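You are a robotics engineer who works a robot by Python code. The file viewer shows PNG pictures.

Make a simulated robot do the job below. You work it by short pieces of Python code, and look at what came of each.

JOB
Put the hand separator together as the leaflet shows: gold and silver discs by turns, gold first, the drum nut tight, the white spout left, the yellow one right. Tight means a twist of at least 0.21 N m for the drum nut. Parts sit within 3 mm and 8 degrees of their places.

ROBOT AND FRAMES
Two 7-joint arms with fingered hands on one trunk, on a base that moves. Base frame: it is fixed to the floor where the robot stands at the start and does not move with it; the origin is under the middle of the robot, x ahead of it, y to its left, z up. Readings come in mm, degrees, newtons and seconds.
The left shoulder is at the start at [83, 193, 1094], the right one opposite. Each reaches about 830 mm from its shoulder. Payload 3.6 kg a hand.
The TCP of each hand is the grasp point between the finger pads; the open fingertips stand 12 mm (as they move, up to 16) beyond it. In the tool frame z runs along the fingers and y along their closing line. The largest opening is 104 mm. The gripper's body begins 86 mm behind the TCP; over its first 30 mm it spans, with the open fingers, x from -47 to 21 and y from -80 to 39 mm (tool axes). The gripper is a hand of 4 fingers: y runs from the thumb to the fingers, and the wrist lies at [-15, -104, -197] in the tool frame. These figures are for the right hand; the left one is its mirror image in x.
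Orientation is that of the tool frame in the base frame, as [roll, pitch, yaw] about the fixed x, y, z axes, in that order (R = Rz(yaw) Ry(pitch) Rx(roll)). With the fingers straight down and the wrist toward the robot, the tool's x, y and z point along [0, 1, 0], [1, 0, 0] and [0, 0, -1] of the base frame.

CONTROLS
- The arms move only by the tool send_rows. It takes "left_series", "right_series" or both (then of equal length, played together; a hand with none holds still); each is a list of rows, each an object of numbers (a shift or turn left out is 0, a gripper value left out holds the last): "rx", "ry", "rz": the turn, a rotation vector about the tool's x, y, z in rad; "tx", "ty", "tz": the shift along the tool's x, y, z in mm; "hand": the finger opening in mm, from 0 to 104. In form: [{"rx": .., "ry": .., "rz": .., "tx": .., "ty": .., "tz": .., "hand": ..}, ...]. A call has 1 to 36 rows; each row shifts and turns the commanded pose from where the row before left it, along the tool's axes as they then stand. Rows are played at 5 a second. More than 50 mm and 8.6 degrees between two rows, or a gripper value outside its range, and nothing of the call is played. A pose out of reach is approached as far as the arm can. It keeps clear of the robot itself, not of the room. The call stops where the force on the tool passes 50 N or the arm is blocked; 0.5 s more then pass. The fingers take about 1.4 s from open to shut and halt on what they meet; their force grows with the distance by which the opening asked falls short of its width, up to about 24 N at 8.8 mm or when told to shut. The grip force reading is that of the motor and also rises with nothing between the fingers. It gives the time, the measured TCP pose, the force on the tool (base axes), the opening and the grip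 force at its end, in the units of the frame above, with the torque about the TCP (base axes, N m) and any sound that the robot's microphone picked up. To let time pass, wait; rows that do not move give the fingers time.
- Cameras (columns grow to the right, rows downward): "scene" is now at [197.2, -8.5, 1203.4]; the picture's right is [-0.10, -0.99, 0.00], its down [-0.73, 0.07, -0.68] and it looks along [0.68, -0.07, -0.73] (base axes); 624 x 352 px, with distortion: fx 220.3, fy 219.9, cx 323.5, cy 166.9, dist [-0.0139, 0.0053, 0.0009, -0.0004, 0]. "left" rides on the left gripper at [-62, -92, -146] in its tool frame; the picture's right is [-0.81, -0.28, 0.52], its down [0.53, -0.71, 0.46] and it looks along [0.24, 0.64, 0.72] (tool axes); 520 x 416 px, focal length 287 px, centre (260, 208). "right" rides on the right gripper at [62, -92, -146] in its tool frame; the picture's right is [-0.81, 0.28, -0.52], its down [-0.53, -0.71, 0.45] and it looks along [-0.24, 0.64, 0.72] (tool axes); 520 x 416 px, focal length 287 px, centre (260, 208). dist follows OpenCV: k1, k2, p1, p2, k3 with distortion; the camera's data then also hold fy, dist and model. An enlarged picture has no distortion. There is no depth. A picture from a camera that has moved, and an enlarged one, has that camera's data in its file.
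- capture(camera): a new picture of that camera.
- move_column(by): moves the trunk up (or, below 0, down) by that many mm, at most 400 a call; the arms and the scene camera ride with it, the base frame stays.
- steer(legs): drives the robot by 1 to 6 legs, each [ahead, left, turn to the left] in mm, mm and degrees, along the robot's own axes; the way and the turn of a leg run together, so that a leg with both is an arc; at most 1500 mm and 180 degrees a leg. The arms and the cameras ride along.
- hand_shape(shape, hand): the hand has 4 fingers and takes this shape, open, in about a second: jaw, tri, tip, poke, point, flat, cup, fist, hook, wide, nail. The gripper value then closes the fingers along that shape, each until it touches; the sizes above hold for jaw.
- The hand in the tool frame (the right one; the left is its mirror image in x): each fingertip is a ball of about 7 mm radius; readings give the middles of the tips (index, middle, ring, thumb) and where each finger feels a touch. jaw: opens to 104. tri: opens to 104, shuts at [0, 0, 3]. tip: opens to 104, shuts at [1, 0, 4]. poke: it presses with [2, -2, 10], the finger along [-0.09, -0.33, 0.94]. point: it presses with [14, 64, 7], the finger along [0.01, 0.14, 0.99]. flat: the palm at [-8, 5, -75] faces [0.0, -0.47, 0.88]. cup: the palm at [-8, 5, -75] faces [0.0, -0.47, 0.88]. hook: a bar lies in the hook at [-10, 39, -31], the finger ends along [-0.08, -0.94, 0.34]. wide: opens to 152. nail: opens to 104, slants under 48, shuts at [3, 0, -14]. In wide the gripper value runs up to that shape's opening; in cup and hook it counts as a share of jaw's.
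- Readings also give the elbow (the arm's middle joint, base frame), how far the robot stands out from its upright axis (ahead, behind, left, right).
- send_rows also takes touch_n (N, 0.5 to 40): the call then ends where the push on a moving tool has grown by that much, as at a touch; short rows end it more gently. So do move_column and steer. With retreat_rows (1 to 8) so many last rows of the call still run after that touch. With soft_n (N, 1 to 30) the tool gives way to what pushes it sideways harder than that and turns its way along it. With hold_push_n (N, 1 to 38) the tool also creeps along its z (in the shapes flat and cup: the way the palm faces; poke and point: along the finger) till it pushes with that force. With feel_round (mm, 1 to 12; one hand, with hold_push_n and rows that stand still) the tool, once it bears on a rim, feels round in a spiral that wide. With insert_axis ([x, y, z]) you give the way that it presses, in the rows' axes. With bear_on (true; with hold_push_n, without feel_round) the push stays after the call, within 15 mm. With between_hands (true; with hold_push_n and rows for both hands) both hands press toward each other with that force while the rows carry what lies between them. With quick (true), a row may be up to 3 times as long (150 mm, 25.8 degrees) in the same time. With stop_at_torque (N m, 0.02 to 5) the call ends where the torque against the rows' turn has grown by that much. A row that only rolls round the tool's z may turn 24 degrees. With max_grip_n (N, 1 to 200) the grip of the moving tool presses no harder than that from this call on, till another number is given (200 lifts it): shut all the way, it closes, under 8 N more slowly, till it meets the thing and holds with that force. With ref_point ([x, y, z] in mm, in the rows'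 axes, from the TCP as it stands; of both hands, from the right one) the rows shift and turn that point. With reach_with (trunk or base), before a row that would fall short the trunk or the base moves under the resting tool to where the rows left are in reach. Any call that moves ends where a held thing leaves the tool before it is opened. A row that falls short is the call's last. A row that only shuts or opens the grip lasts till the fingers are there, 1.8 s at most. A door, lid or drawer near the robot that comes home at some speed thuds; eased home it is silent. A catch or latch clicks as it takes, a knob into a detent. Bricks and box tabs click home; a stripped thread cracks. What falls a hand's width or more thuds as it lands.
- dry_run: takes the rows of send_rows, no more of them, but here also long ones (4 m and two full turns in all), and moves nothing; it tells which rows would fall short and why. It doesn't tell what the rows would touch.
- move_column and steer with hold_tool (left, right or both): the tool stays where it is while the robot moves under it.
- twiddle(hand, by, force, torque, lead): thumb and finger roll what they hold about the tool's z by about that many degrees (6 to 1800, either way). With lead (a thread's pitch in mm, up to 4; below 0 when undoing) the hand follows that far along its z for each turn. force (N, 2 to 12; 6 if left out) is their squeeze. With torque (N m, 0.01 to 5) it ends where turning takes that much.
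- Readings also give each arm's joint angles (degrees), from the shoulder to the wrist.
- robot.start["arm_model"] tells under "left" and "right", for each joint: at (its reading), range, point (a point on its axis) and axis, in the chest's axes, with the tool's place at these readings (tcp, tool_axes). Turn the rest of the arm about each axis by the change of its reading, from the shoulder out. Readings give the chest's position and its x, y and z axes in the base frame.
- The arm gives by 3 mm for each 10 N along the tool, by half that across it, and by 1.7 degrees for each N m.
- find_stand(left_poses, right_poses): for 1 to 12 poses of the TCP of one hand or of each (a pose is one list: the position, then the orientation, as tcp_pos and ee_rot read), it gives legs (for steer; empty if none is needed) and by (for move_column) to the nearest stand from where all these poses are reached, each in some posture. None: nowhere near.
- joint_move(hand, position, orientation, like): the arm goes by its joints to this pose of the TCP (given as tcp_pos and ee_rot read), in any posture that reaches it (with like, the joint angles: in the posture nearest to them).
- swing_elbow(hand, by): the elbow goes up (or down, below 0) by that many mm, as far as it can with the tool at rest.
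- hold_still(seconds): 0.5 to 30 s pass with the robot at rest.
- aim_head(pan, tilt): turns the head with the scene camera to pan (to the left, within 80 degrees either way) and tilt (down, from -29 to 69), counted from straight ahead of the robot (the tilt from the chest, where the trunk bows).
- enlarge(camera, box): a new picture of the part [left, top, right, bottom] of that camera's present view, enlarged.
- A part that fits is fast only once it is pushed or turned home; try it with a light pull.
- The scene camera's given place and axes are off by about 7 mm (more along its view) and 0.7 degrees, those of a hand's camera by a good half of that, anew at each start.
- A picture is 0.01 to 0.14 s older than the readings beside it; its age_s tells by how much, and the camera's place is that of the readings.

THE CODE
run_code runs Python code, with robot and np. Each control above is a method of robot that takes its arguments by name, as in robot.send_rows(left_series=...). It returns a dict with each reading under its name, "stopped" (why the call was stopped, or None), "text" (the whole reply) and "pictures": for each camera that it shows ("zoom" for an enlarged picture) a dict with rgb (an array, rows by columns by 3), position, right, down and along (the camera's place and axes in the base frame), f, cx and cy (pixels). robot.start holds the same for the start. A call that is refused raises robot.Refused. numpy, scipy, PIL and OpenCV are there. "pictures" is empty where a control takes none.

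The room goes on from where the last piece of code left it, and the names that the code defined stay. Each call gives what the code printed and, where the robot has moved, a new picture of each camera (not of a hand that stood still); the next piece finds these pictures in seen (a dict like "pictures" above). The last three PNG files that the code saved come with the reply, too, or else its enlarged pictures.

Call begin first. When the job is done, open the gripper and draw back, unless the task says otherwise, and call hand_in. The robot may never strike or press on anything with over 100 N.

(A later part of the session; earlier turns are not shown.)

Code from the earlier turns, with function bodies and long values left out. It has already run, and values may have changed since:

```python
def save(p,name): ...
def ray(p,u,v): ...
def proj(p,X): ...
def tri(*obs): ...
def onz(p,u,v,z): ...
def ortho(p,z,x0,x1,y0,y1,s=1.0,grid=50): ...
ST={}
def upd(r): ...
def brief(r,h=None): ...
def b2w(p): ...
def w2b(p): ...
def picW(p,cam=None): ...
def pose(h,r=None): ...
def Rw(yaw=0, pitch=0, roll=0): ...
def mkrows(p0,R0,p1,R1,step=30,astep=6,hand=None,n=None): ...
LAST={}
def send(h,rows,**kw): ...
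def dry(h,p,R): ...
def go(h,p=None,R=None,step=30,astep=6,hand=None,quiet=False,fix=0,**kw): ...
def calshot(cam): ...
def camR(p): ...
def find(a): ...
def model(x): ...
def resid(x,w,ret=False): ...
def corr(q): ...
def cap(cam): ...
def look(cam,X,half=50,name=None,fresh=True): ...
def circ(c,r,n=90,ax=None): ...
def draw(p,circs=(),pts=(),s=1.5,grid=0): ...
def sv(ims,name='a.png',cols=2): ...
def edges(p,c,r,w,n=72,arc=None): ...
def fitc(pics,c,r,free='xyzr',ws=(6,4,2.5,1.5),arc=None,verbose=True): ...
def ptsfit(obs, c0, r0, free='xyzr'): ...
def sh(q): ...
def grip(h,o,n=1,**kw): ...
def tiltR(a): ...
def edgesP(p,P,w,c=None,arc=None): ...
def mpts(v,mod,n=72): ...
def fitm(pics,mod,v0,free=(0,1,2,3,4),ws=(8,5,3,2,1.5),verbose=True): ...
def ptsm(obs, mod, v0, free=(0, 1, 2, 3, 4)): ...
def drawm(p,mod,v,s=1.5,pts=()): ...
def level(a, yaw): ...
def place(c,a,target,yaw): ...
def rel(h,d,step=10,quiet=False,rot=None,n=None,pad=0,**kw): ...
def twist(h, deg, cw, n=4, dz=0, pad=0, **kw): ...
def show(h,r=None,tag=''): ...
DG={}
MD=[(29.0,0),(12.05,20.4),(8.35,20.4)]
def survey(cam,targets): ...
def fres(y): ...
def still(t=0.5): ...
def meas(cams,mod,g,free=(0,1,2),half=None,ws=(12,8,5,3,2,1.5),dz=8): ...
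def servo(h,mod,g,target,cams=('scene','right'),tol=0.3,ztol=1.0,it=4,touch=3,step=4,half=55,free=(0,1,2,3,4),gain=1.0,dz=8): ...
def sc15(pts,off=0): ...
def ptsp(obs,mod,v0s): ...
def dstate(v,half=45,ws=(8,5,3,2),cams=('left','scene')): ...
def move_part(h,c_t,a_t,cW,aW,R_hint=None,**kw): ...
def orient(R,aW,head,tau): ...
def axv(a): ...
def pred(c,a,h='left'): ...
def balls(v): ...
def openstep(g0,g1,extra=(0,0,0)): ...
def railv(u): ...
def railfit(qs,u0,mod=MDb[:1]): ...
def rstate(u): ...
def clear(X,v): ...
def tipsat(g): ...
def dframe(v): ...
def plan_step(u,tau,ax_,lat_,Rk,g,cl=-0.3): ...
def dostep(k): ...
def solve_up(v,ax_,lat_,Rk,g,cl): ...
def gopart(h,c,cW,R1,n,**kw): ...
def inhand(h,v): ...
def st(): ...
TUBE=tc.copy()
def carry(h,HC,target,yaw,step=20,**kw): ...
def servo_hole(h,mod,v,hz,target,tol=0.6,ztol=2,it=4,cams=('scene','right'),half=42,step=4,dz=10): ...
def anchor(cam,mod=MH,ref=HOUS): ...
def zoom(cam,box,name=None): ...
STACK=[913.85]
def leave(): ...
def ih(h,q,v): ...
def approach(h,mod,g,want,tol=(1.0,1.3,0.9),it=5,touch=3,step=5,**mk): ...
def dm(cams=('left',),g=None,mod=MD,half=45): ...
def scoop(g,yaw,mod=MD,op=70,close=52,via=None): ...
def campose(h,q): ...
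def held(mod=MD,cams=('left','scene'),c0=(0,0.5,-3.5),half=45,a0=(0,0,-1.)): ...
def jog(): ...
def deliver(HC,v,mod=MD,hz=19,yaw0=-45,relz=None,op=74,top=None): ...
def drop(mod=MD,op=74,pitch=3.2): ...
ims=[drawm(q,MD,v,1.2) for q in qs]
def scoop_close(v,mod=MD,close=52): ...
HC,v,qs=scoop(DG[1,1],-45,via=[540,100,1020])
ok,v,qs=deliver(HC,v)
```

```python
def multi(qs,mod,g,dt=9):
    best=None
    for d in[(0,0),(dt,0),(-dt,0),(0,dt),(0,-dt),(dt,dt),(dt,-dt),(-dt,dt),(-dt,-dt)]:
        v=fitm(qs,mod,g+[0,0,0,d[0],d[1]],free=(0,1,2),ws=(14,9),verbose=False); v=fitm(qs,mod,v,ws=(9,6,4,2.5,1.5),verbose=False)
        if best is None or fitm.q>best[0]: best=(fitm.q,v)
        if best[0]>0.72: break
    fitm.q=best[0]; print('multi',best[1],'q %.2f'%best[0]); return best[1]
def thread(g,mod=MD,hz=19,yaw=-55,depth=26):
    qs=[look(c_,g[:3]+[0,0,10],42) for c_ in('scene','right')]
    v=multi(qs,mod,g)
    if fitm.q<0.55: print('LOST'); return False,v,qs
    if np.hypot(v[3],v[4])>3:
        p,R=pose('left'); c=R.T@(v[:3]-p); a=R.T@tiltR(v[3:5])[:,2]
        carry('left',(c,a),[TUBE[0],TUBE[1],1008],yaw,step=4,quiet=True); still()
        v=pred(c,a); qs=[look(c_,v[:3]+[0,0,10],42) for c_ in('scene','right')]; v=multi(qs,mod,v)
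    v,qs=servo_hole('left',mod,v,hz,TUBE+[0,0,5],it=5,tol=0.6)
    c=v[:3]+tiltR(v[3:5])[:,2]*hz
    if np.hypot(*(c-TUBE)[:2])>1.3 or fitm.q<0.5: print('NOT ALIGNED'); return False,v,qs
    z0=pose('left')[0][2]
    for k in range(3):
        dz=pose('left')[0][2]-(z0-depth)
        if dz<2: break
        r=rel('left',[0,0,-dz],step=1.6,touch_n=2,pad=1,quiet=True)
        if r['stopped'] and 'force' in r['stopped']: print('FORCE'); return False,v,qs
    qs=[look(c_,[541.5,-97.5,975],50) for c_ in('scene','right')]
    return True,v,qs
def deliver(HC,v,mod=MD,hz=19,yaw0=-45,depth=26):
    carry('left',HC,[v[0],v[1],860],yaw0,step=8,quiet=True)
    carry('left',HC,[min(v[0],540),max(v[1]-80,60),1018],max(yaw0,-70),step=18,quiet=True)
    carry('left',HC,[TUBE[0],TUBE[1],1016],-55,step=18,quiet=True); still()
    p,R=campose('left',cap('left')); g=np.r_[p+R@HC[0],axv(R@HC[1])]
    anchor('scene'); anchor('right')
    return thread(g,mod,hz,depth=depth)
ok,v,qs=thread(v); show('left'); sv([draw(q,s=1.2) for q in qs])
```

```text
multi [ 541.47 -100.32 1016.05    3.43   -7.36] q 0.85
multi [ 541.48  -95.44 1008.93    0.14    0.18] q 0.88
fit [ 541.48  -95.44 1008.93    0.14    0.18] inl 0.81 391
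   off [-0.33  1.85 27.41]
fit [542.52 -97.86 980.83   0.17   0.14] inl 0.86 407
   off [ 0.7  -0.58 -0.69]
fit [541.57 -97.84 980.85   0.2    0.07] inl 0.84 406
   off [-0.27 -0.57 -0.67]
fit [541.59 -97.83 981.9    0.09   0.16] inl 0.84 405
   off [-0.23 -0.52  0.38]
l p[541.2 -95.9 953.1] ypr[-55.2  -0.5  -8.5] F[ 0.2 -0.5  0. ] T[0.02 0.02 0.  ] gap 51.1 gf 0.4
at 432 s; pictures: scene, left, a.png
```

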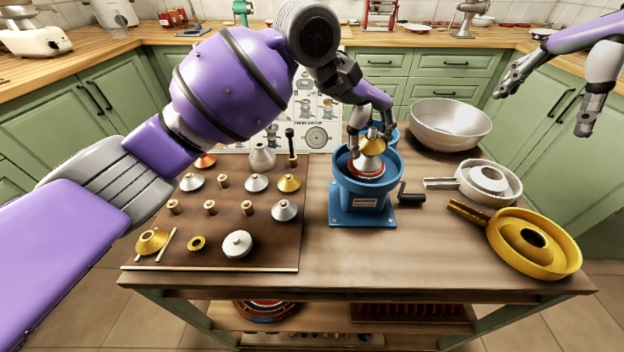

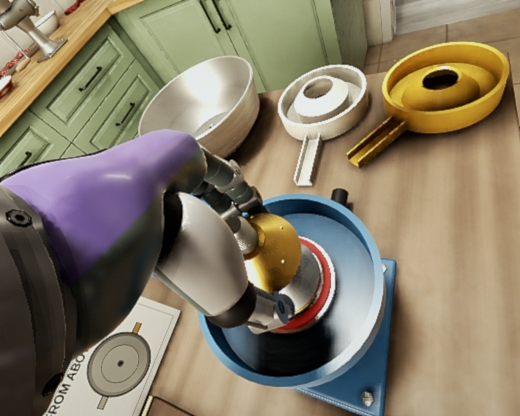

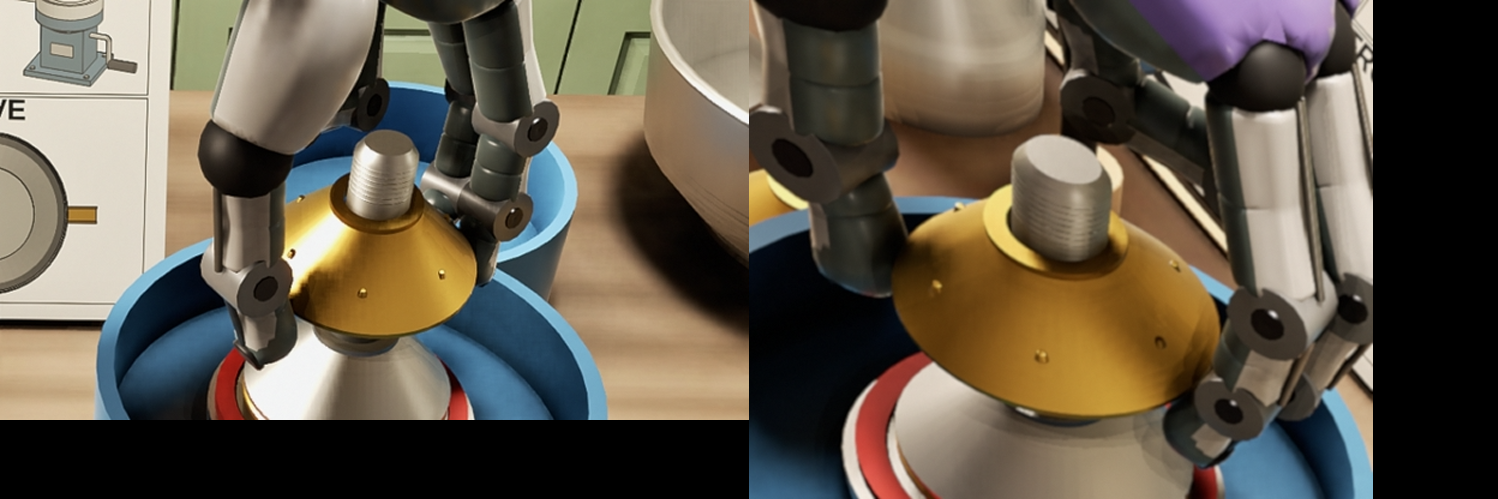

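```python
v,qs=drop(pitch=3.8); STACK.append(v[2]); ims=[drawm(q,MD,v,1.2) for q in qs]
def scoop_close(v,mod=MD,close=52):
    grip('left',close+5,3,max_grip_n=1.5); grip('left',close,5); st()
    rel('left',[0,0,4],step=1,pad=4,quiet=True)
    for k in range(6):
        gf=[]
        for j in range(3): gf.append(send('left',[dict(tx=0.0)]*4)['left_gripper_force'])
        if np.mean(gf)<0.75 and ST['left_finger_gap']<close+0.4: break
    print('   waited',k,gf,ST['left_finger_gap'])
    hc,v,qs=held(mod)
    if hc[0][2]>0.5 or abs(hc[1][2])<0.975: print('BAD HOLD'); return None,v,qs
    rel('left',[0,0,8],step=2,pad=3,quiet=True); jog(); st(); hc,v,qs=held(mod,c0=hc[0],a0=hc[1])
    if hc[0][2]>0.5 or abs(hc[1][2])<0.975: print('BAD HOLD'); return None,v,qs
    return hc,v,qs
HC,v,qs=scoop(DG[0,3],-45,via=[510,90,1020])
sv(ims+[drawm(q,MD,v,1.2) for q in qs])
```

```text
fit [540.81 -97.24 921.16   0.     0.  ] inl 0.70 216
fit [540.97 -97.58 921.27  -1.04  -0.52] inl 0.87 340
seat [540.97 -97.58 921.27  -1.04  -0.52] step 3.5855632845696164
fit [507.78  76.37 802.09   0.     0.  ] inl 0.88 194
  in hand [-0.75 -1.69 42.1 ]
fit [507.1   77.05 802.3    0.     0.  ] inl 0.94 133
  in hand [0.35 1.14 0.62]
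fit [507.92  76.97 802.42   0.     0.  ] inl 0.92 130
  low [ 0.41  1.11 -0.2 ]
fit [509.37  76.4  800.92   0.     0.  ] inl 0.90 124
  low [ 0.42  1.14 -2.  ]
l p[506.1  78.  800.9] ypr[-44.7   0.3  -0. ] Fm[-0.3  0.2  1.1] T[0.02 0.04 0.01] gap 51.9 gf 0.8 xx-x 
     [[-9.2, 31.5, 4.5], [9.2, 32.0, 4.1], [25.2, -7.0, -57.6], [0.3, -35.1, 2.9]] [[-8.1, 28.1, 0.4], [11.9, 30.2, 9.8], None, [-2.4, -34.7, 7.5]]
   waited 0 [0.3, 0.2, 0.9] 51.4
   held [ 0.56  0.11 -3.87] [-0.09  0.01 -1.  ] W [507.47  77.63 806.69   3.81  -3.68] q 0.80
l p[505.5  75.8 812.1] ypr[-44.7   0.3  -0. ] Fm[ 0.  -0.3 -0. ] T[0.03 0.   0.  ] gap 51.4 gf 0.9 x--x 
     [[-9.2, 31.5, 4.5], [9.2, 32.0, 4.1], [25.7, -6.7, -56.2], [0.3, -35.1, 2.9]] [[-7.7, 27.5, -0.5], None, None, [1.2, -29.3, -2.3]]
   held [ 1.25  1.47 -2.21] [-0.1  0.  -1. ] W [508.62  76.58 812.83   3.77  -4.  ] q 0.75
at 460 s; pictures: scene, left, a.png
```

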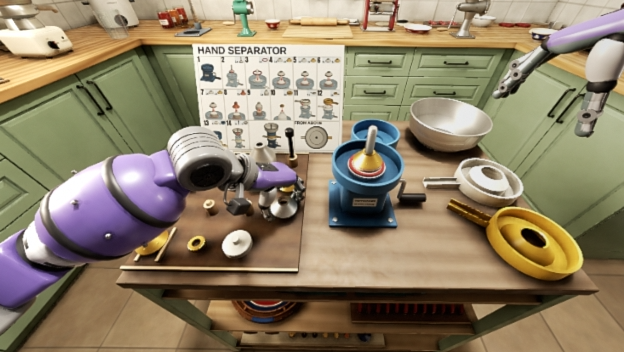

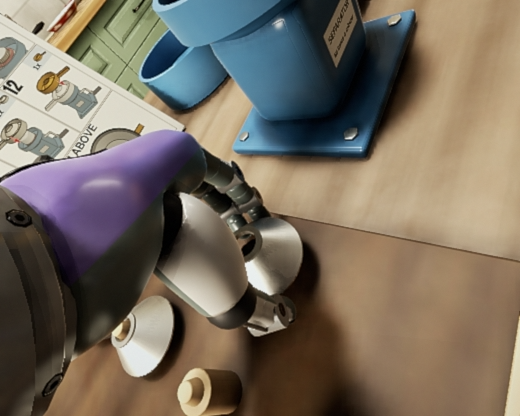

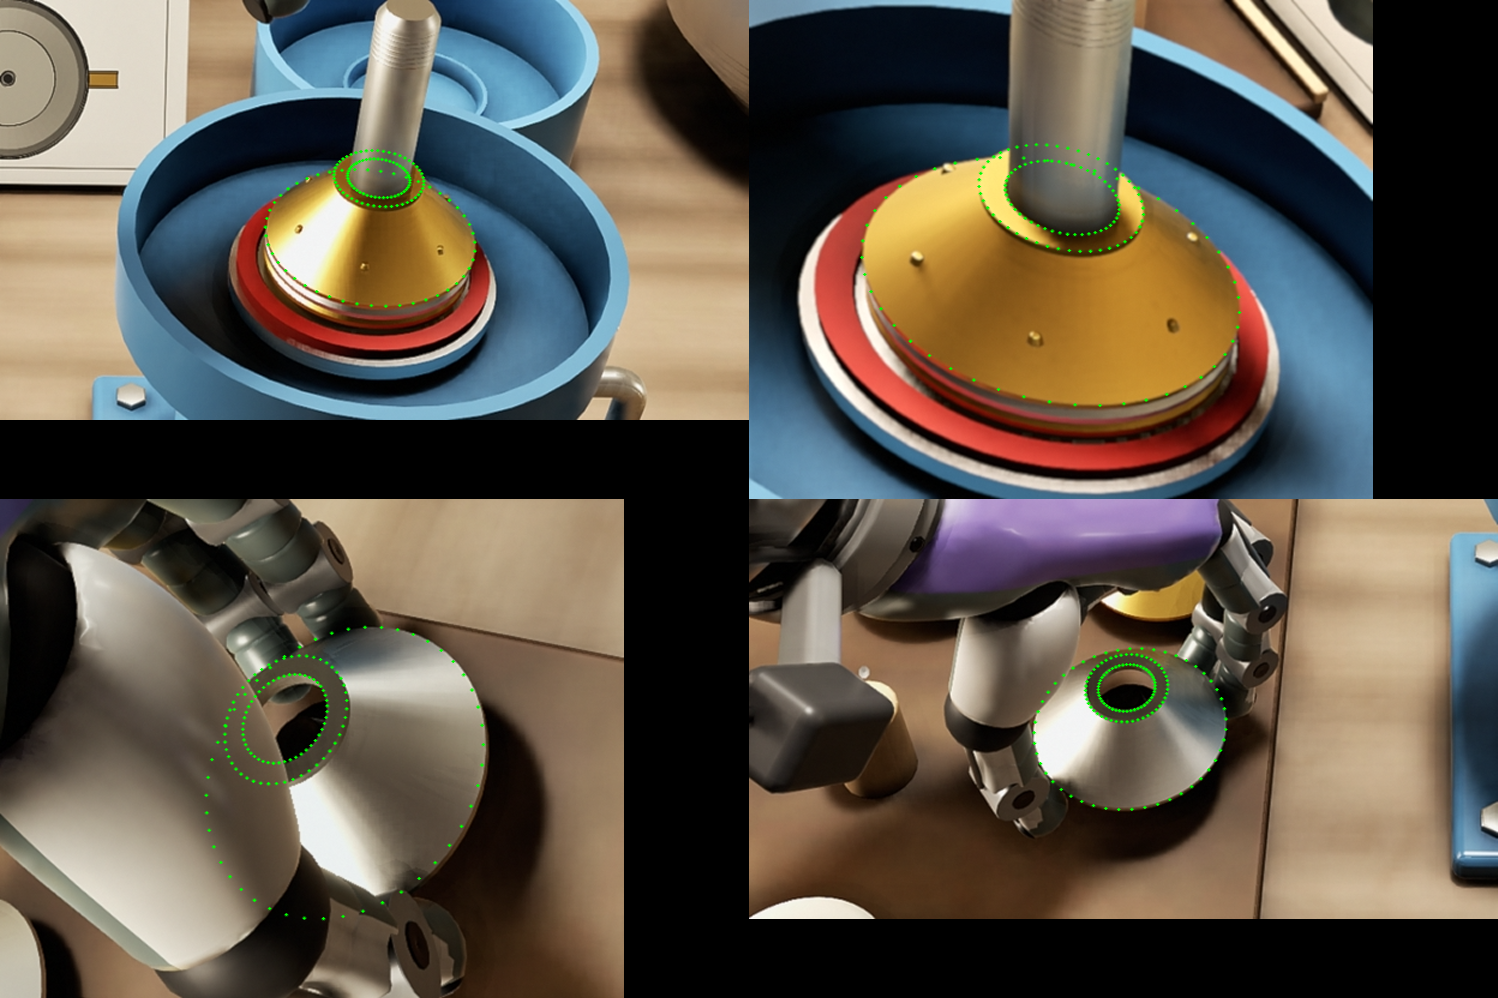

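```python
ok,v,qs=deliver(HC,v); show('left'); sv([draw(q,s=1.2) for q in qs])
```

```text
anchor scene [-0.27 -0.16  0.  ] q 1.00
anchor right [-0.79 -0.93  0.  ] q 0.88
multi [ 540.64  -97.75 1017.14   -0.01    1.48] q 0.81
fit [ 540.64  -97.7  1017.12    0.03    1.49] inl 0.75 385
   off [-0.73 -0.37 35.59]
fit [541.88 -95.81 982.47   0.16   1.39] inl 0.80 389
   off [0.47 1.48 0.94]
fit [541.79 -96.98 982.65   0.12   1.41] inl 0.81 388
   off [0.38 0.32 1.12]
l p[538.4 -96.4 953.1] ypr[-55.   -0.1  -5.5] F[ 0.6 -0.2  0.1] T[0.   0.   0.01] gap 51.5 gf 0.1
at 474 s; pictures: scene, left, a.png
```

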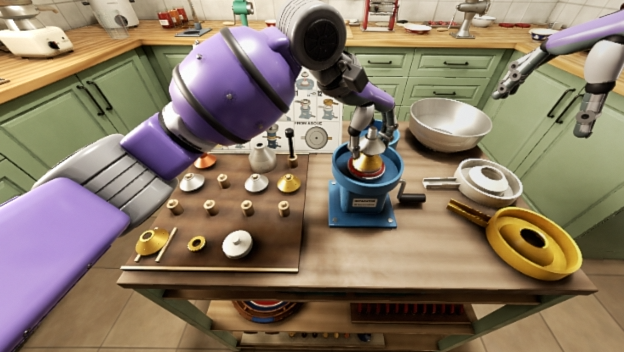

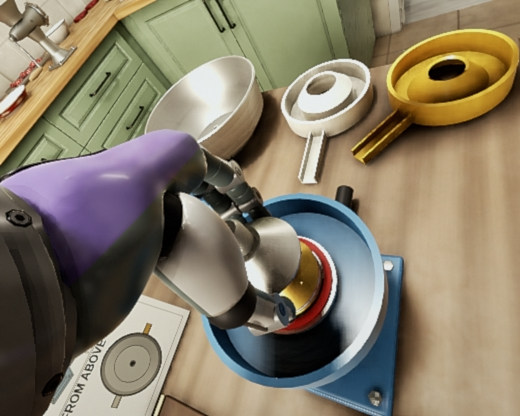

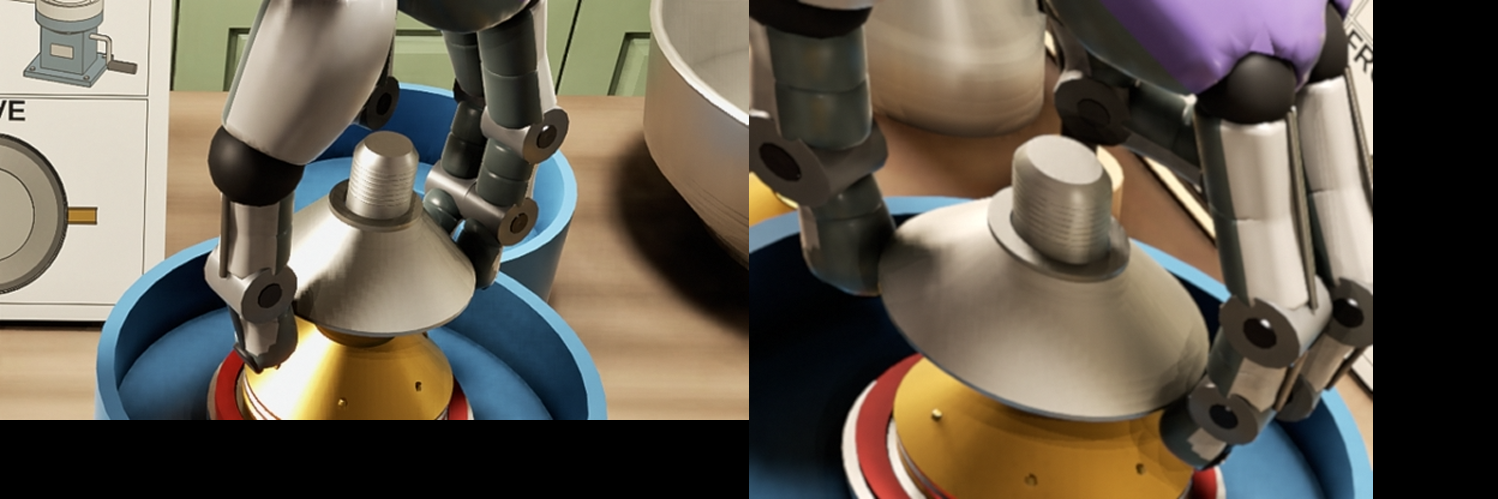

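```python
v,qs=drop(pitch=3.7); STACK.append(v[2]); ims=[drawm(q,MD,v,1.2) for q in qs]
go('left',[570,80,1020],Rw(-115,0.7),step=30,hand=70)
print(dry('left',[590,75,800],Rw(-115,0.7)),ST['left_joint angles'])
go('left',[590,75,860],Rw(-115,0.7),step=12,touch_n=3)
sv(ims+[draw(look('scene',[610,100,850],90),s=1.2),draw(look('right',[610,80,850],90),s=1.2)])
```

```text
l p[539.3 -97.3 941.5] ypr[-55.   -0.1  -5.5] F[-0.   0.3 -0.5] T[ 0.01 -0.    0.03] gap 52.1 gf 0.1  {'stopped': 'stopped in row 5 (left hand): the held thing left the tool; the commanded pose is now the measured one'}
fit [540.7  -97.65 924.87   0.     0.  ] inl 0.76 218
fit [541.11 -97.68 925.03  -0.17  -1.19] inl 0.87 343
seat [541.11 -97.68 925.03  -0.17  -1.19] step 3.756845010101074
l p[ 569.    79.7 1020.8] ypr[-115.     0.8   -0.1] F[-0.3 -0.3 -0.3] T[-0.01 -0.01 -0.02] gap 70.7 gf 0.1  
every row is in reach
left fingertips at the last pose, as now bent (base frame): [[703.0, -26.0, 795.0], [721.0, -29.0, 795.0], [743.0, 18.0, 854.0], [724.0, 57.0, 795.0]] [118.4, 19.8, -51.6, 56.2, 104.2, -109.2, -69.7]
l p[591.4  76.2 858.4] ypr[-114.9    0.7    0.2] F[0.  0.  0.6] T[ 0.01 -0.   -0.02] gap 70.7 gf 0.1
at 490 s; pictures: scene, left, a.png
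```

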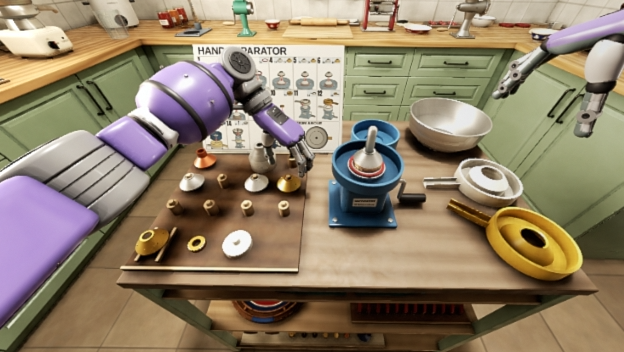

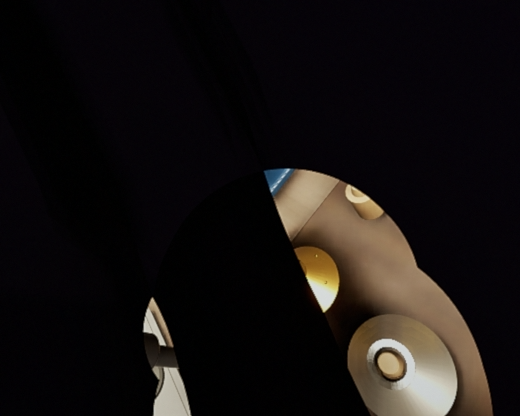

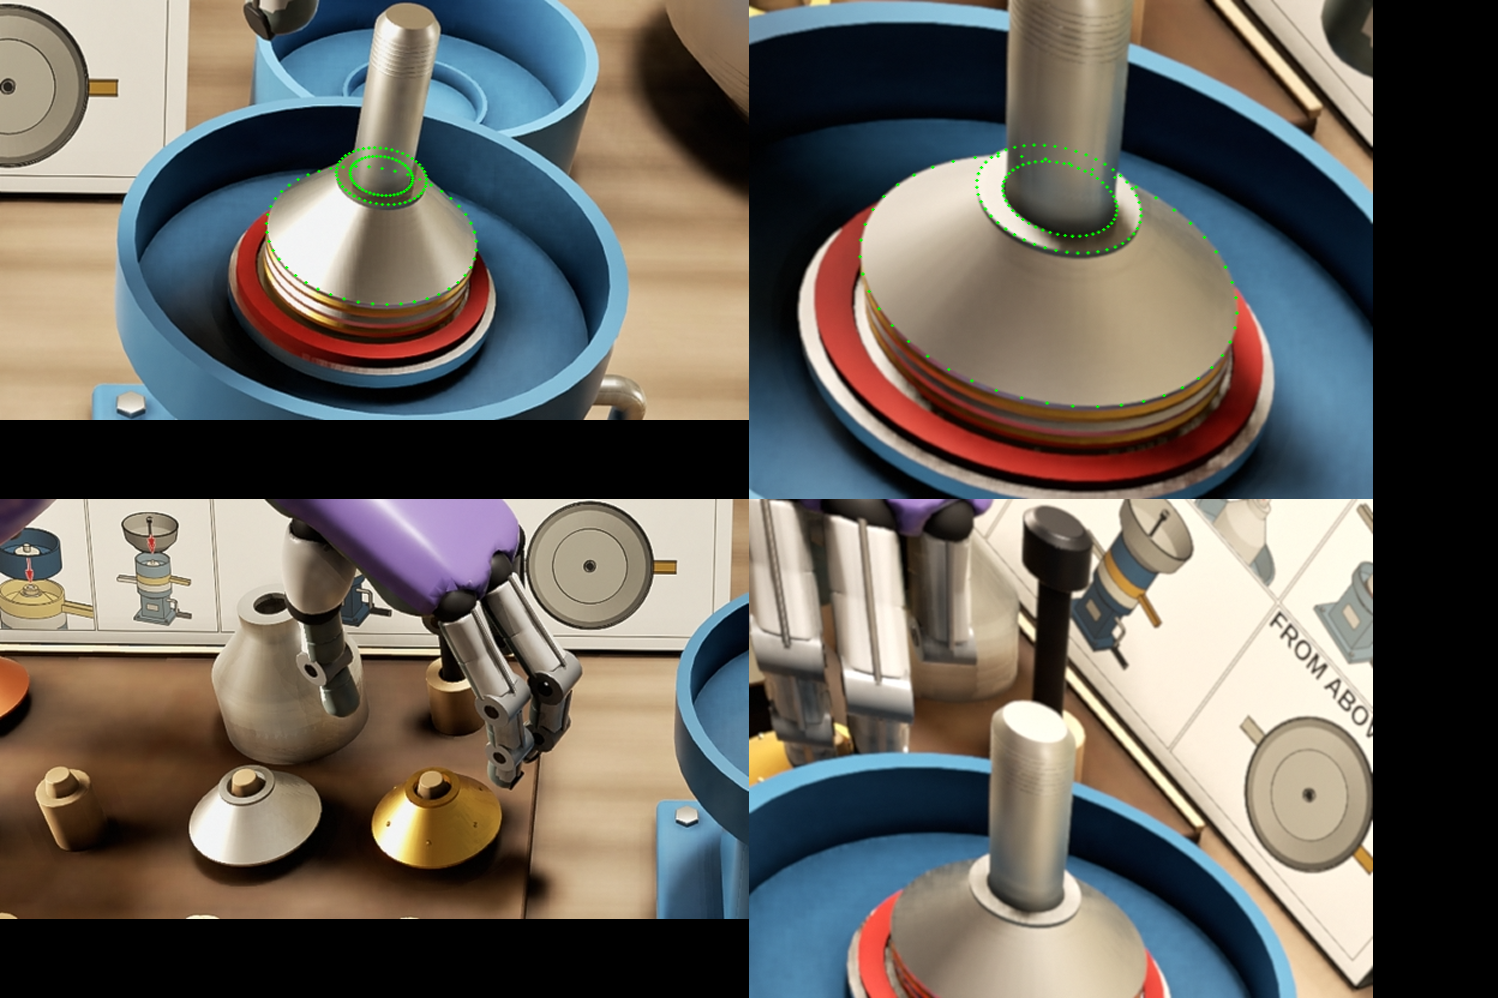

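```python
print(ST['left_joint angles'],b2w(ST['left_elbow']))
go('left',[590,75,860],Rw(-106,0.7),step=12)
r=upd(robot.swing_elbow(hand='left',by=80)); LAST['r']=r; show('left'); print(ST['left_joint angles'],b2w(ST['left_elbow']))
```

```text
[105.8, 18.8, -58.1, 51.0, 98.7, -96.5, -84.3] [ 380.43  264.53 1026.8 ]
l p[589.   73.6 858.6] ypr[-105.9    0.6    0.1] F[-0.2  0.5  0.3] T[-0.    0.02 -0.01] gap 70.7 gf 0.1  
l p[588.7  73.5 858.8] ypr[-106.     0.7    0.1] F[-0.  -0.8 -0.1] T[-0.03 -0.02 -0.01] gap 70.7 gf 0.0  
[122.5, 26.3, -99.3, 59.1, 132.4, -73.4, -81.8] [ 375.82  300.95 1093.1 ]
at 492 s; pictures: scene, left
```

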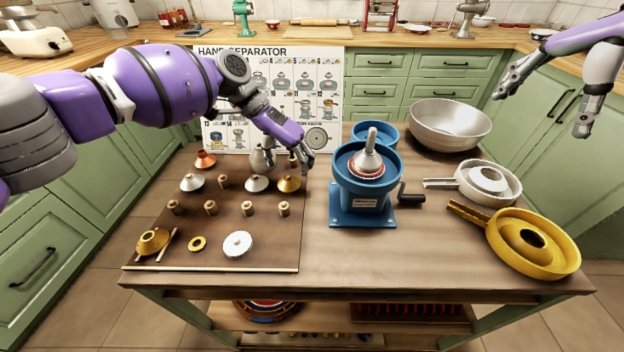

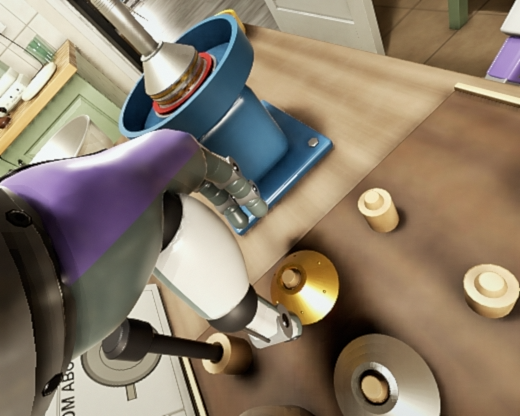

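```python
def scoop2(g,mod=MD,close=52):
    still()
    v,qs=approach('left',mod,g,[0.0,1.0,14],tol=(1.5,1.5,3),it=3)
    v,qs=approach('left',mod,v,[0.0,1.0,0.8],tol=(0.8,1.0,1.5),it=4)
    for i in range(8):
        p,Rr=pose('left'); c=ih('left',qs[0],v)[0]; e=c-[0,1.0,-1.6]
        if abs(e[0])<0.7 and abs(e[1])<0.9 and c[2]<-0.7: break
        if c[2]<-0.7: e[2]=0
        rel('left',Rr@e*0.7,step=0.6,quiet=True,touch_n=2,pad=3)
        v,qs=meas(['left'],mod,v); print('  low',ih('left',qs[0],v)[0])
    else:
        print('NOT CENTRED'); return None,v,qs
    return scoop_close(v,mod,close)
grip('left',67,2)
HC,v,qs=scoop2(DG[1,3])
sv([drawm(q,MD,v,1.2) for q in qs])
```

```text
fit [590.55  75.3  802.62   0.     0.  ] inl 0.86 199
  in hand [-0.83 -3.56 57.04]
fit [589.62  75.37 802.88   0.     0.  ] inl 0.83 194
  in hand [-0.26  0.3  13.73]
fit [589.61  75.37 802.87   0.     0.  ] inl 0.83 193
  in hand [-0.27  0.3  13.74]
fit [591.24  74.31 801.7    0.     0.  ] inl 0.89 145
  in hand [0.21 0.77 1.68]
fit [590.02  74.96 801.74   0.     0.  ] inl 0.92 135
  low [ 0.3   0.97 -1.25]
l p[590.9  78.7 801.5] ypr[-106.     0.7    0.1] Fm[-0.1 -0.   0.2] T[-0.   -0.01 -0.01] gap 50.8 gf 0.6 x--x 
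     [[-8.3, 33.0, 4.0], [9.2, 32.9, 3.9], [24.8, -7.1, -56.9], [0.8, -34.0, 2.3]] [[-7.1, 28.1, 0.6], None, None, [0.3, -28.2, -0.9]]
   waited 0 [0.5, 0.7, 0.6] 50.5
   held [ 0.21 -0.27 -4.97] [-0.13 -0.01 -0.99] W [589.33  77.33 809.2   -3.55  -6.69] q 0.63
l p[590.5  77.2 813.4] ypr[-106.     0.7    0.1] Fm[-0.1  0.4 -0.4] T[-0.    0.02  0.03] gap 50.5 gf 0.0 x--x 
     [[-8.3, 33.0, 4.0], [9.2, 32.9, 3.9], [24.7, -7.2, -56.0], [0.8, -34.0, 2.3]] [[-7.4, 27.7, -0.9], None, None, [0.0, -27.3, -1.0]]
   held [ 0.42  0.29 -4.18] [-0.12 -0.01 -0.99] W [590.96  76.68 816.63  -3.31  -6.49] q 0.79
at 510 s; pictures: scene, left, a.png
```

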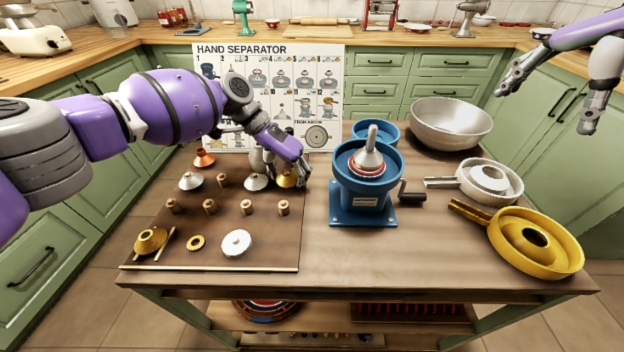

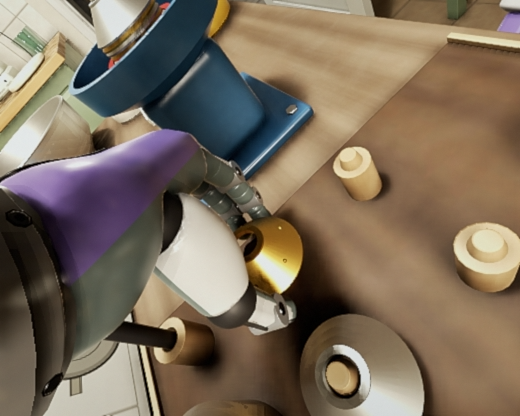

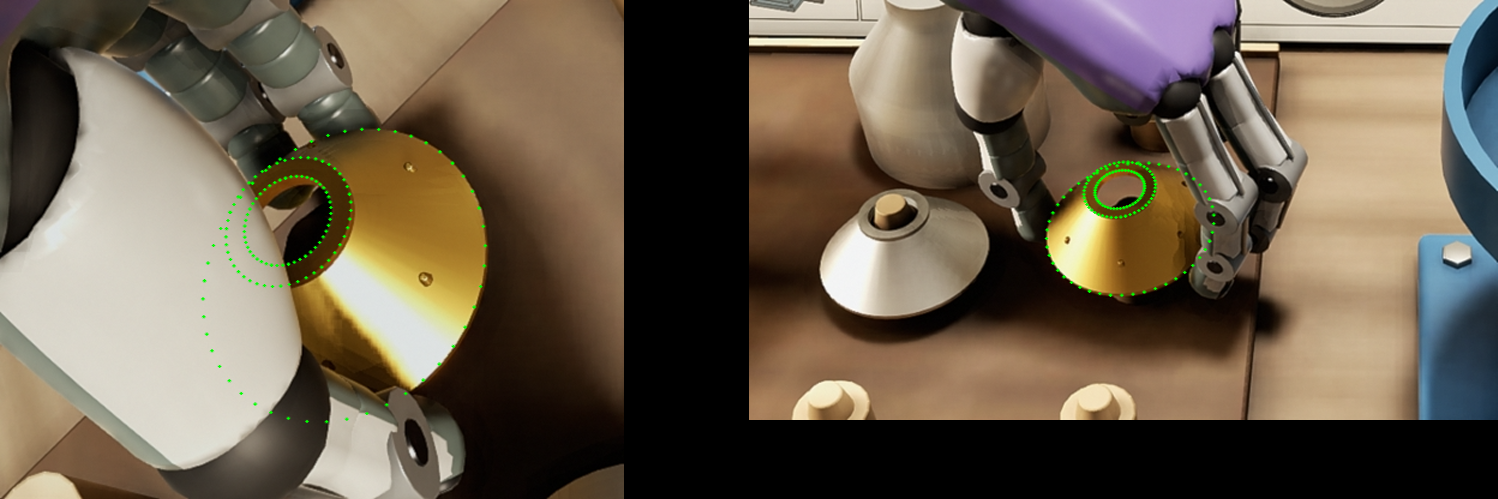

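```python
rel('left',[0,0,30],step=6,quiet=True); rel('left',[-50,10,10],step=10,quiet=True)
v=pred(*HC)
ok,v,qs=deliver(HC,v,yaw0=-95); show('left'); sv([draw(q,s=1.2) for q in qs])
```

```text
anchor scene [-0.28 -0.08  0.  ] q 0.99
anchor right [-0.8  -0.84  0.  ] q 0.88
multi [ 541.94  -98.16 1016.25   -0.51    0.91] q 0.83
fit [ 541.93  -98.17 1016.26   -0.54    0.89] inl 0.77 392
   off [ 0.36 -0.65 34.73]
fit [541.43 -97.32 980.99  -0.45   1.  ] inl 0.85 400
   off [-0.11  0.17 -0.53]
l p[539.6 -96.1 951.7] ypr[-54.9  -0.9  -7.4] F[-0.3 -0.1  0.2] T[-0.    0.02  0.  ] gap 51.0 gf 0.7
at 526 s; pictures: scene, left, a.png
```

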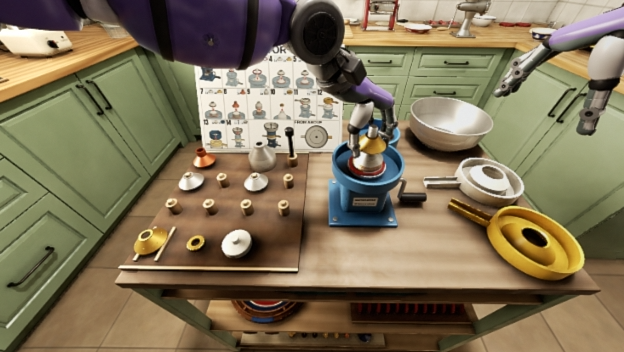

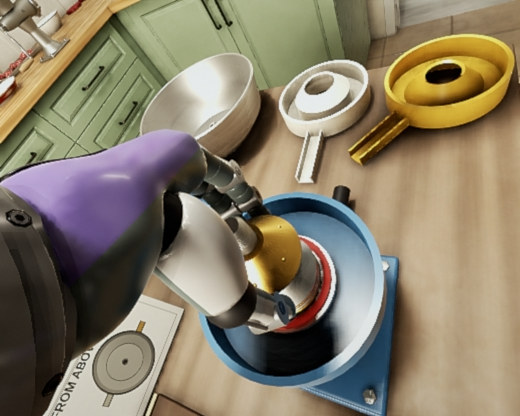

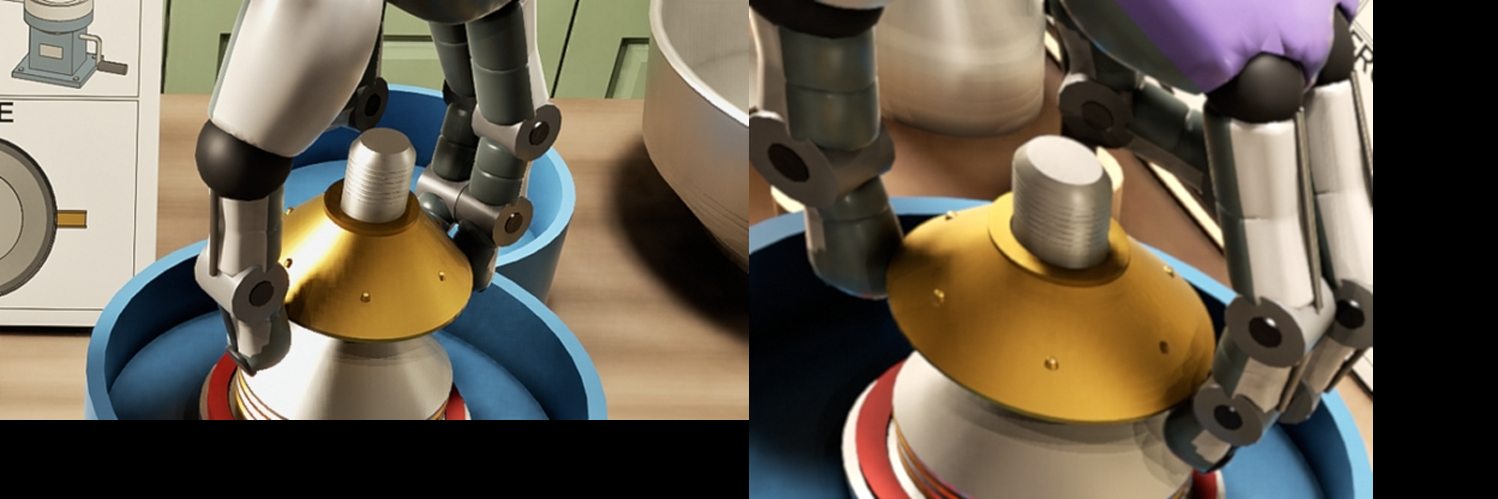

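```python
v,qs=drop(pitch=3.7); STACK.append(v[2]); ims=[drawm(q,MD,v,1.2) for q in qs]
go('left',[570,150,1020],Rw(-100,0.7),step=30,hand=68,quiet=True)
go('left',[592,157,860],Rw(-100,0.7),step=14,touch_n=3)
HC,v,qs=scoop2(DG[1,2])
sv(ims+[drawm(q,MD,v,1.2) for q in qs])
```

```text
fit [540.7  -97.42 928.65   0.     0.  ] inl 0.77 207
fit [540.95 -97.53 928.8   -0.33  -0.8 ] inl 0.89 336
seat [540.95 -97.53 928.8   -0.33  -0.8 ] step 3.768913762946795
l p[592.2 155.3 863.8] ypr[-99.5   0.6   0.1] F[-0.7  0.   0.4] T[-0.01 -0.01  0.  ] gap 69.2 gf 0.0  
fit [591.39 156.44 800.96   0.     0.  ] inl 0.89 204
  in hand [-1.47 -3.47 60.53]
fit [591.99 157.42 802.19   0.     0.  ] inl 0.89 190
  in hand [-1.43  0.67 13.66]
fit [591.99 157.43 802.22   0.     0.  ] inl 0.86 191
  in hand [-1.44  0.66 13.64]
fit [590.61 157.89 802.     0.     0.  ] inl 0.92 132
  in hand [1.21 1.76 0.95]
fit [590.97 157.41 800.8    0.     0.  ] inl 0.92 144
  in hand [-0.08  0.76  1.17]
fit [591.61 157.77 801.45   0.     0.  ] inl 0.92 137
  low [-0.16  0.75 -0.84]
l p[591.8 158.6 800.5] ypr[-99.5   0.6   0.1] Fm[ 0.1 -0.1 -0.1] T[-0.03  0.02  0.03] gap 51.0 gf 1.0 x--x 
     [[-9.5, 34.0, 4.0], [9.1, 32.2, 3.9], [25.1, -7.4, -58.0], [-0.1, -32.9, 3.1]] [[-6.3, 30.0, -1.1], None, None, [-0.8, -26.8, 1.6]]
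   waited 0 [0.4, 0.7, 0.6] 51.2
   held [-0.14  0.79 -4.  ] [-0.09 -0.04 -0.99] W [591.45 156.9  809.21  -3.78  -4.72] q 0.86
l p[592.2 159.4 812.7] ypr[-99.6   0.7  -0.2] Fm[-0.   0.2 -0.2] T[-0.02  0.01  0.02] gap 51.2 gf 0.3 x--x 
     [[-9.5, 34.0, 4.0], [9.1, 32.2, 3.9], [24.6, -7.0, -55.6], [-0.1, -32.9, 3.1]] [[-6.6, 30.0, -2.0], None, None, [-0.9, -26.9, 1.0]]
   held [ 0.05  0.88 -4.21] [-0.08 -0.05 -1.  ] W [590.48 157.41 816.91  -4.06  -3.8 ] q 0.76
at 560 s; pictures: scene, left, a.png
```

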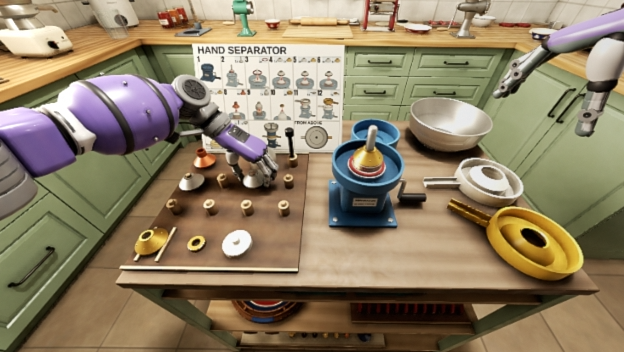

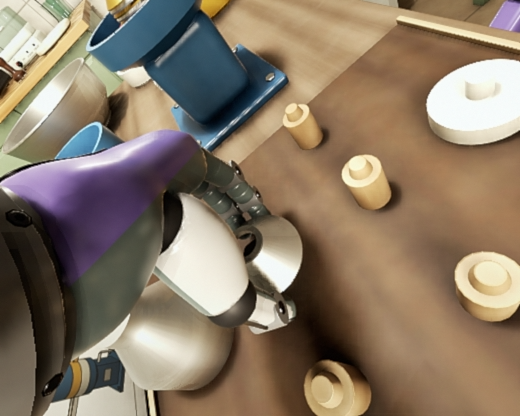

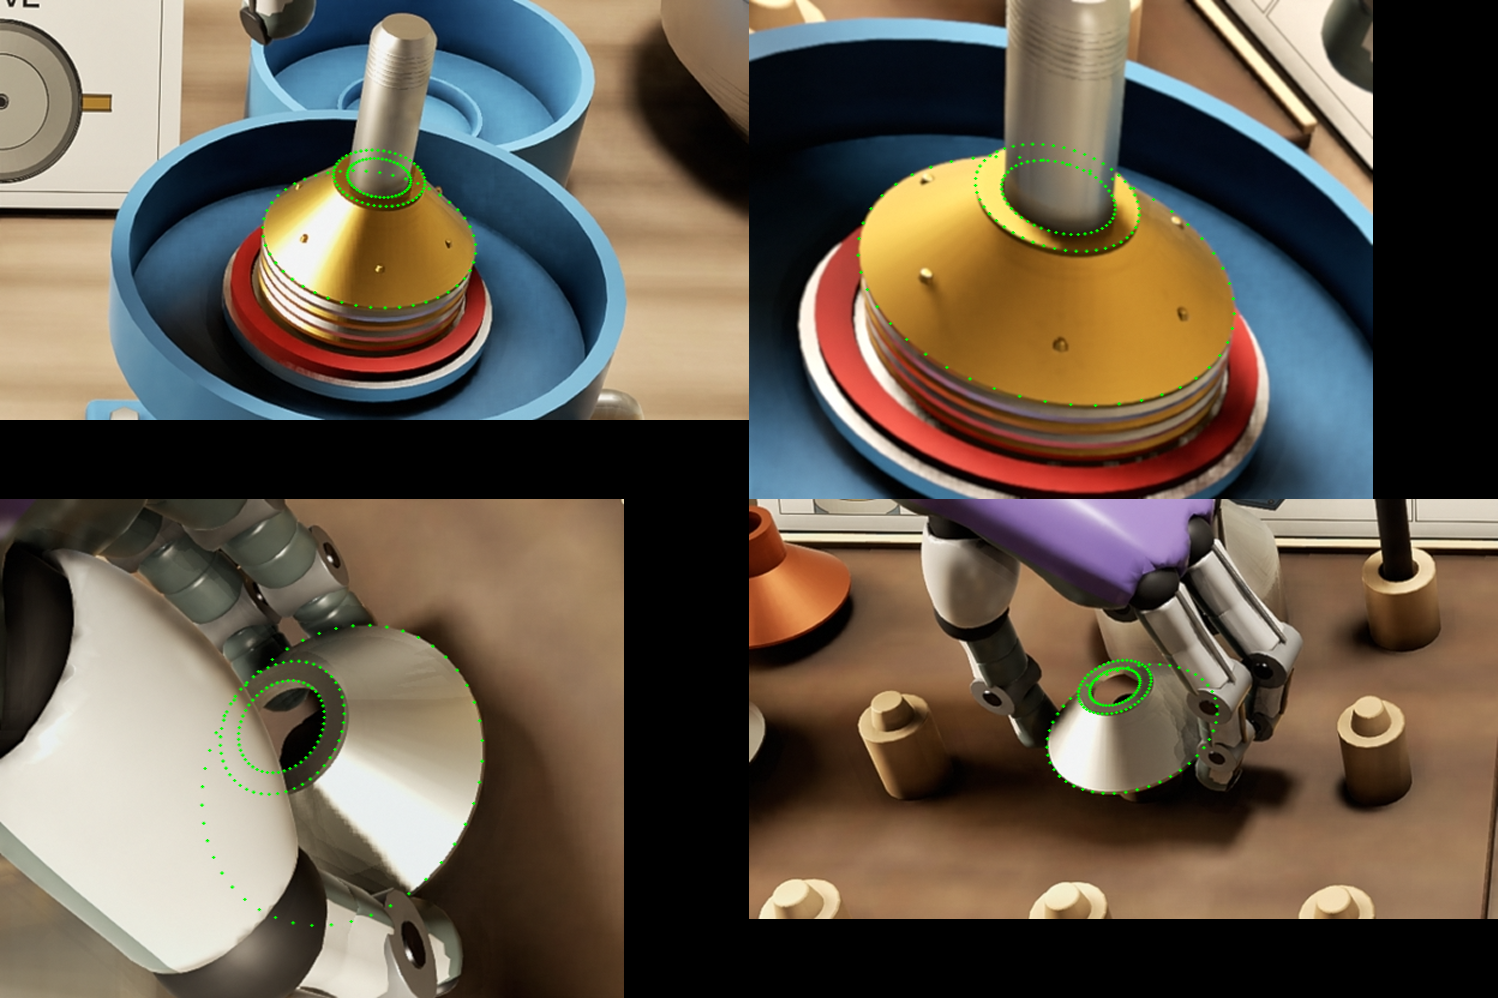

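```python
rel('left',[0,0,32],step=6,quiet=True); rel('left',[-50,0,10],step=10,quiet=True)
v=pred(*HC)
ok,v,qs=deliver(HC,v,yaw0=-90); show('left'); sv([draw(q,s=1.2) for q in qs])
```

```text
anchor scene [-0.29 -0.09  0.  ] q 0.99
anchor right [-0.87 -0.89  0.  ] q 0.88
multi [ 543.16  -95.59 1015.88   -9.67    9.25] q 0.82
multi [ 542.55  -97.91 1008.32    0.36   -0.14] q 0.85
fit [ 542.55  -97.88 1008.31    0.36   -0.1 ] inl 0.80 392
   off [ 0.65 -0.66 26.79]
fit [542.21 -96.81 980.13   0.45  -0.26] inl 0.77 405
   off [ 0.26  0.38 -1.39]
l p[539.7 -94.6 951. ] ypr[-54.5  -5.1   8.4] F[ 0.3 -0.6 -0.6] T[0.   0.   0.01] gap 50.6 gf 0.4
at 577 s; pictures: scene, left, a.png
```

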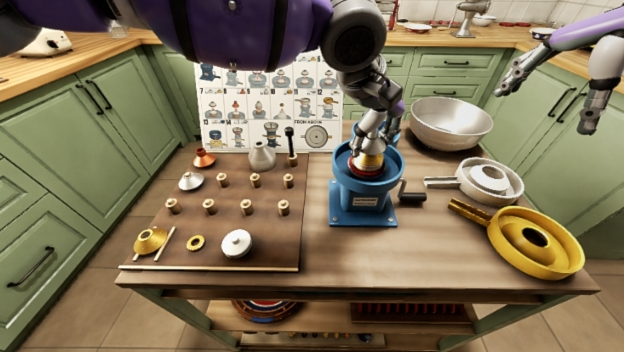

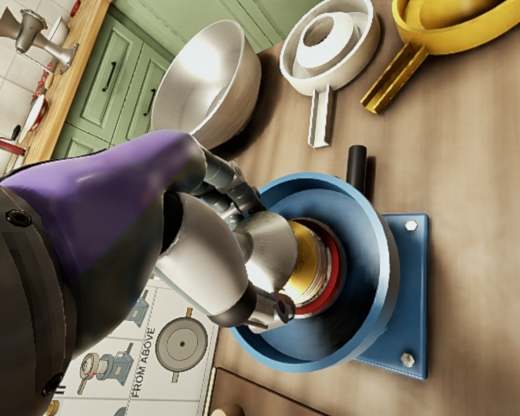

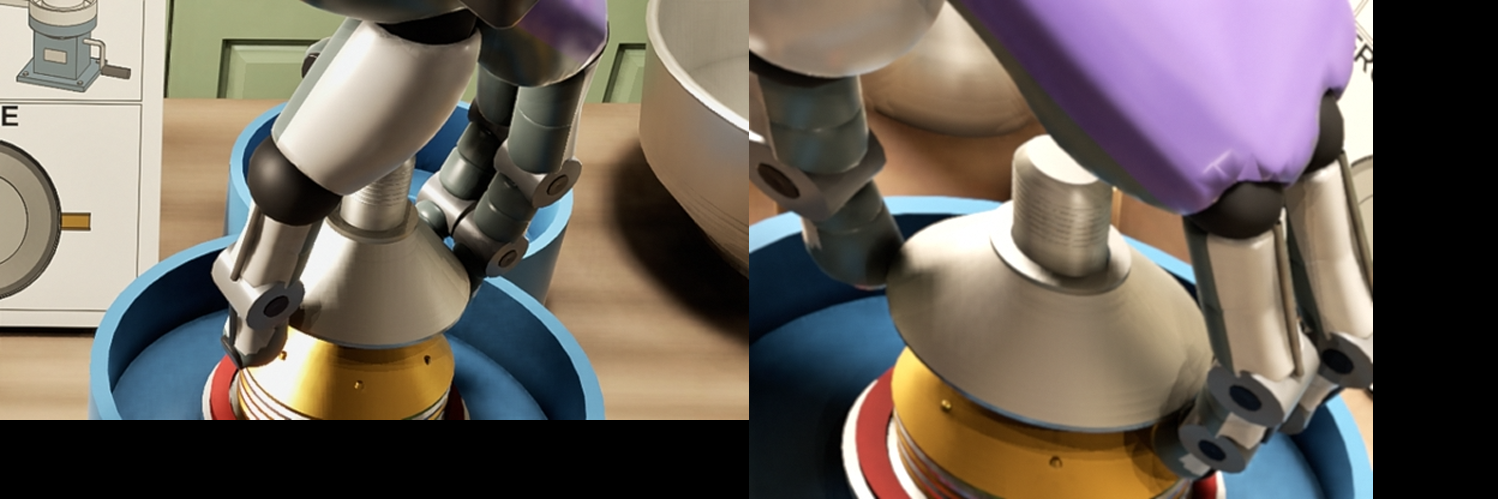

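```python
v,qs=drop(pitch=3.7); STACK.append(v[2]); ims=[drawm(q_,MD,v,1.2) for q_ in qs]
go('left',[480,200,1020],Rw(-90,0.7),step=35,hand=90,quiet=True)
go('left',[434,326,930],Rw(-90,0.7),step=30,quiet=True)
q_=look('scene',[432,335,796],50); v=fitm([q_],MD,[434.5,333.7,797.8],free=(0,1,2),ws=(4,3,2))
go('left',[434.5,324.5,845],Rw(-90,0.7),step=20); still()
v,qs=approach('left',MD,v,[0,-9,16],tol=(1.2,1.5,2),it=3)
v,qs=approach('left',MD,v,[0,-9,3.0],tol=(0.8,1.2,0.8),it=5)
sv(ims+[drawm(qs[0],MD,v,1.2),draw(look('scene',v[:3],50),s=1.2)])
```

```text
fit [540.4  -97.23 932.32   0.     0.  ] inl 0.62 209
fit [540.85 -97.53 932.37  -1.34  -1.12] inl 0.84 334
seat [540.85 -97.53 932.37  -1.34  -1.12] step 3.5776442832660678
fit [434.16 333.24 798.11   0.     0.  ] inl 0.94 215
l p[434.7 324.  844.7] ypr[-90.2   0.7  -0.1] F[-0.7 -0.8  0. ] T[-0.01 -0.01  0.02] gap 91.5 gf 0.0  
fit [433.43 333.27 798.14   0.     0.  ] inl 0.87 204
  in hand [ -1.53 -11.22  45.93]
fit [433.25 333.69 798.6    0.     0.  ] inl 0.89 183
  in hand [-1.2  -9.81 14.61]
fit [433.53 335.18 798.71   0.     0.  ] inl 0.90 188
  in hand [-1.2  -8.83 15.78]
fit [433.5  335.28 798.85   0.     0.  ] inl 0.89 185
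  in hand [-1.23 -8.93 15.64]
fit [432.34 332.61 798.61   0.     0.  ] inl 0.89 141
  in hand [ 0.69 -8.84  4.18]
fit [434.57 333.65 798.6    0.     0.  ] inl 0.86 133
  in hand [ 0.72 -9.83  3.2 ]
at 594 s; pictures: scene, left, a.png
```

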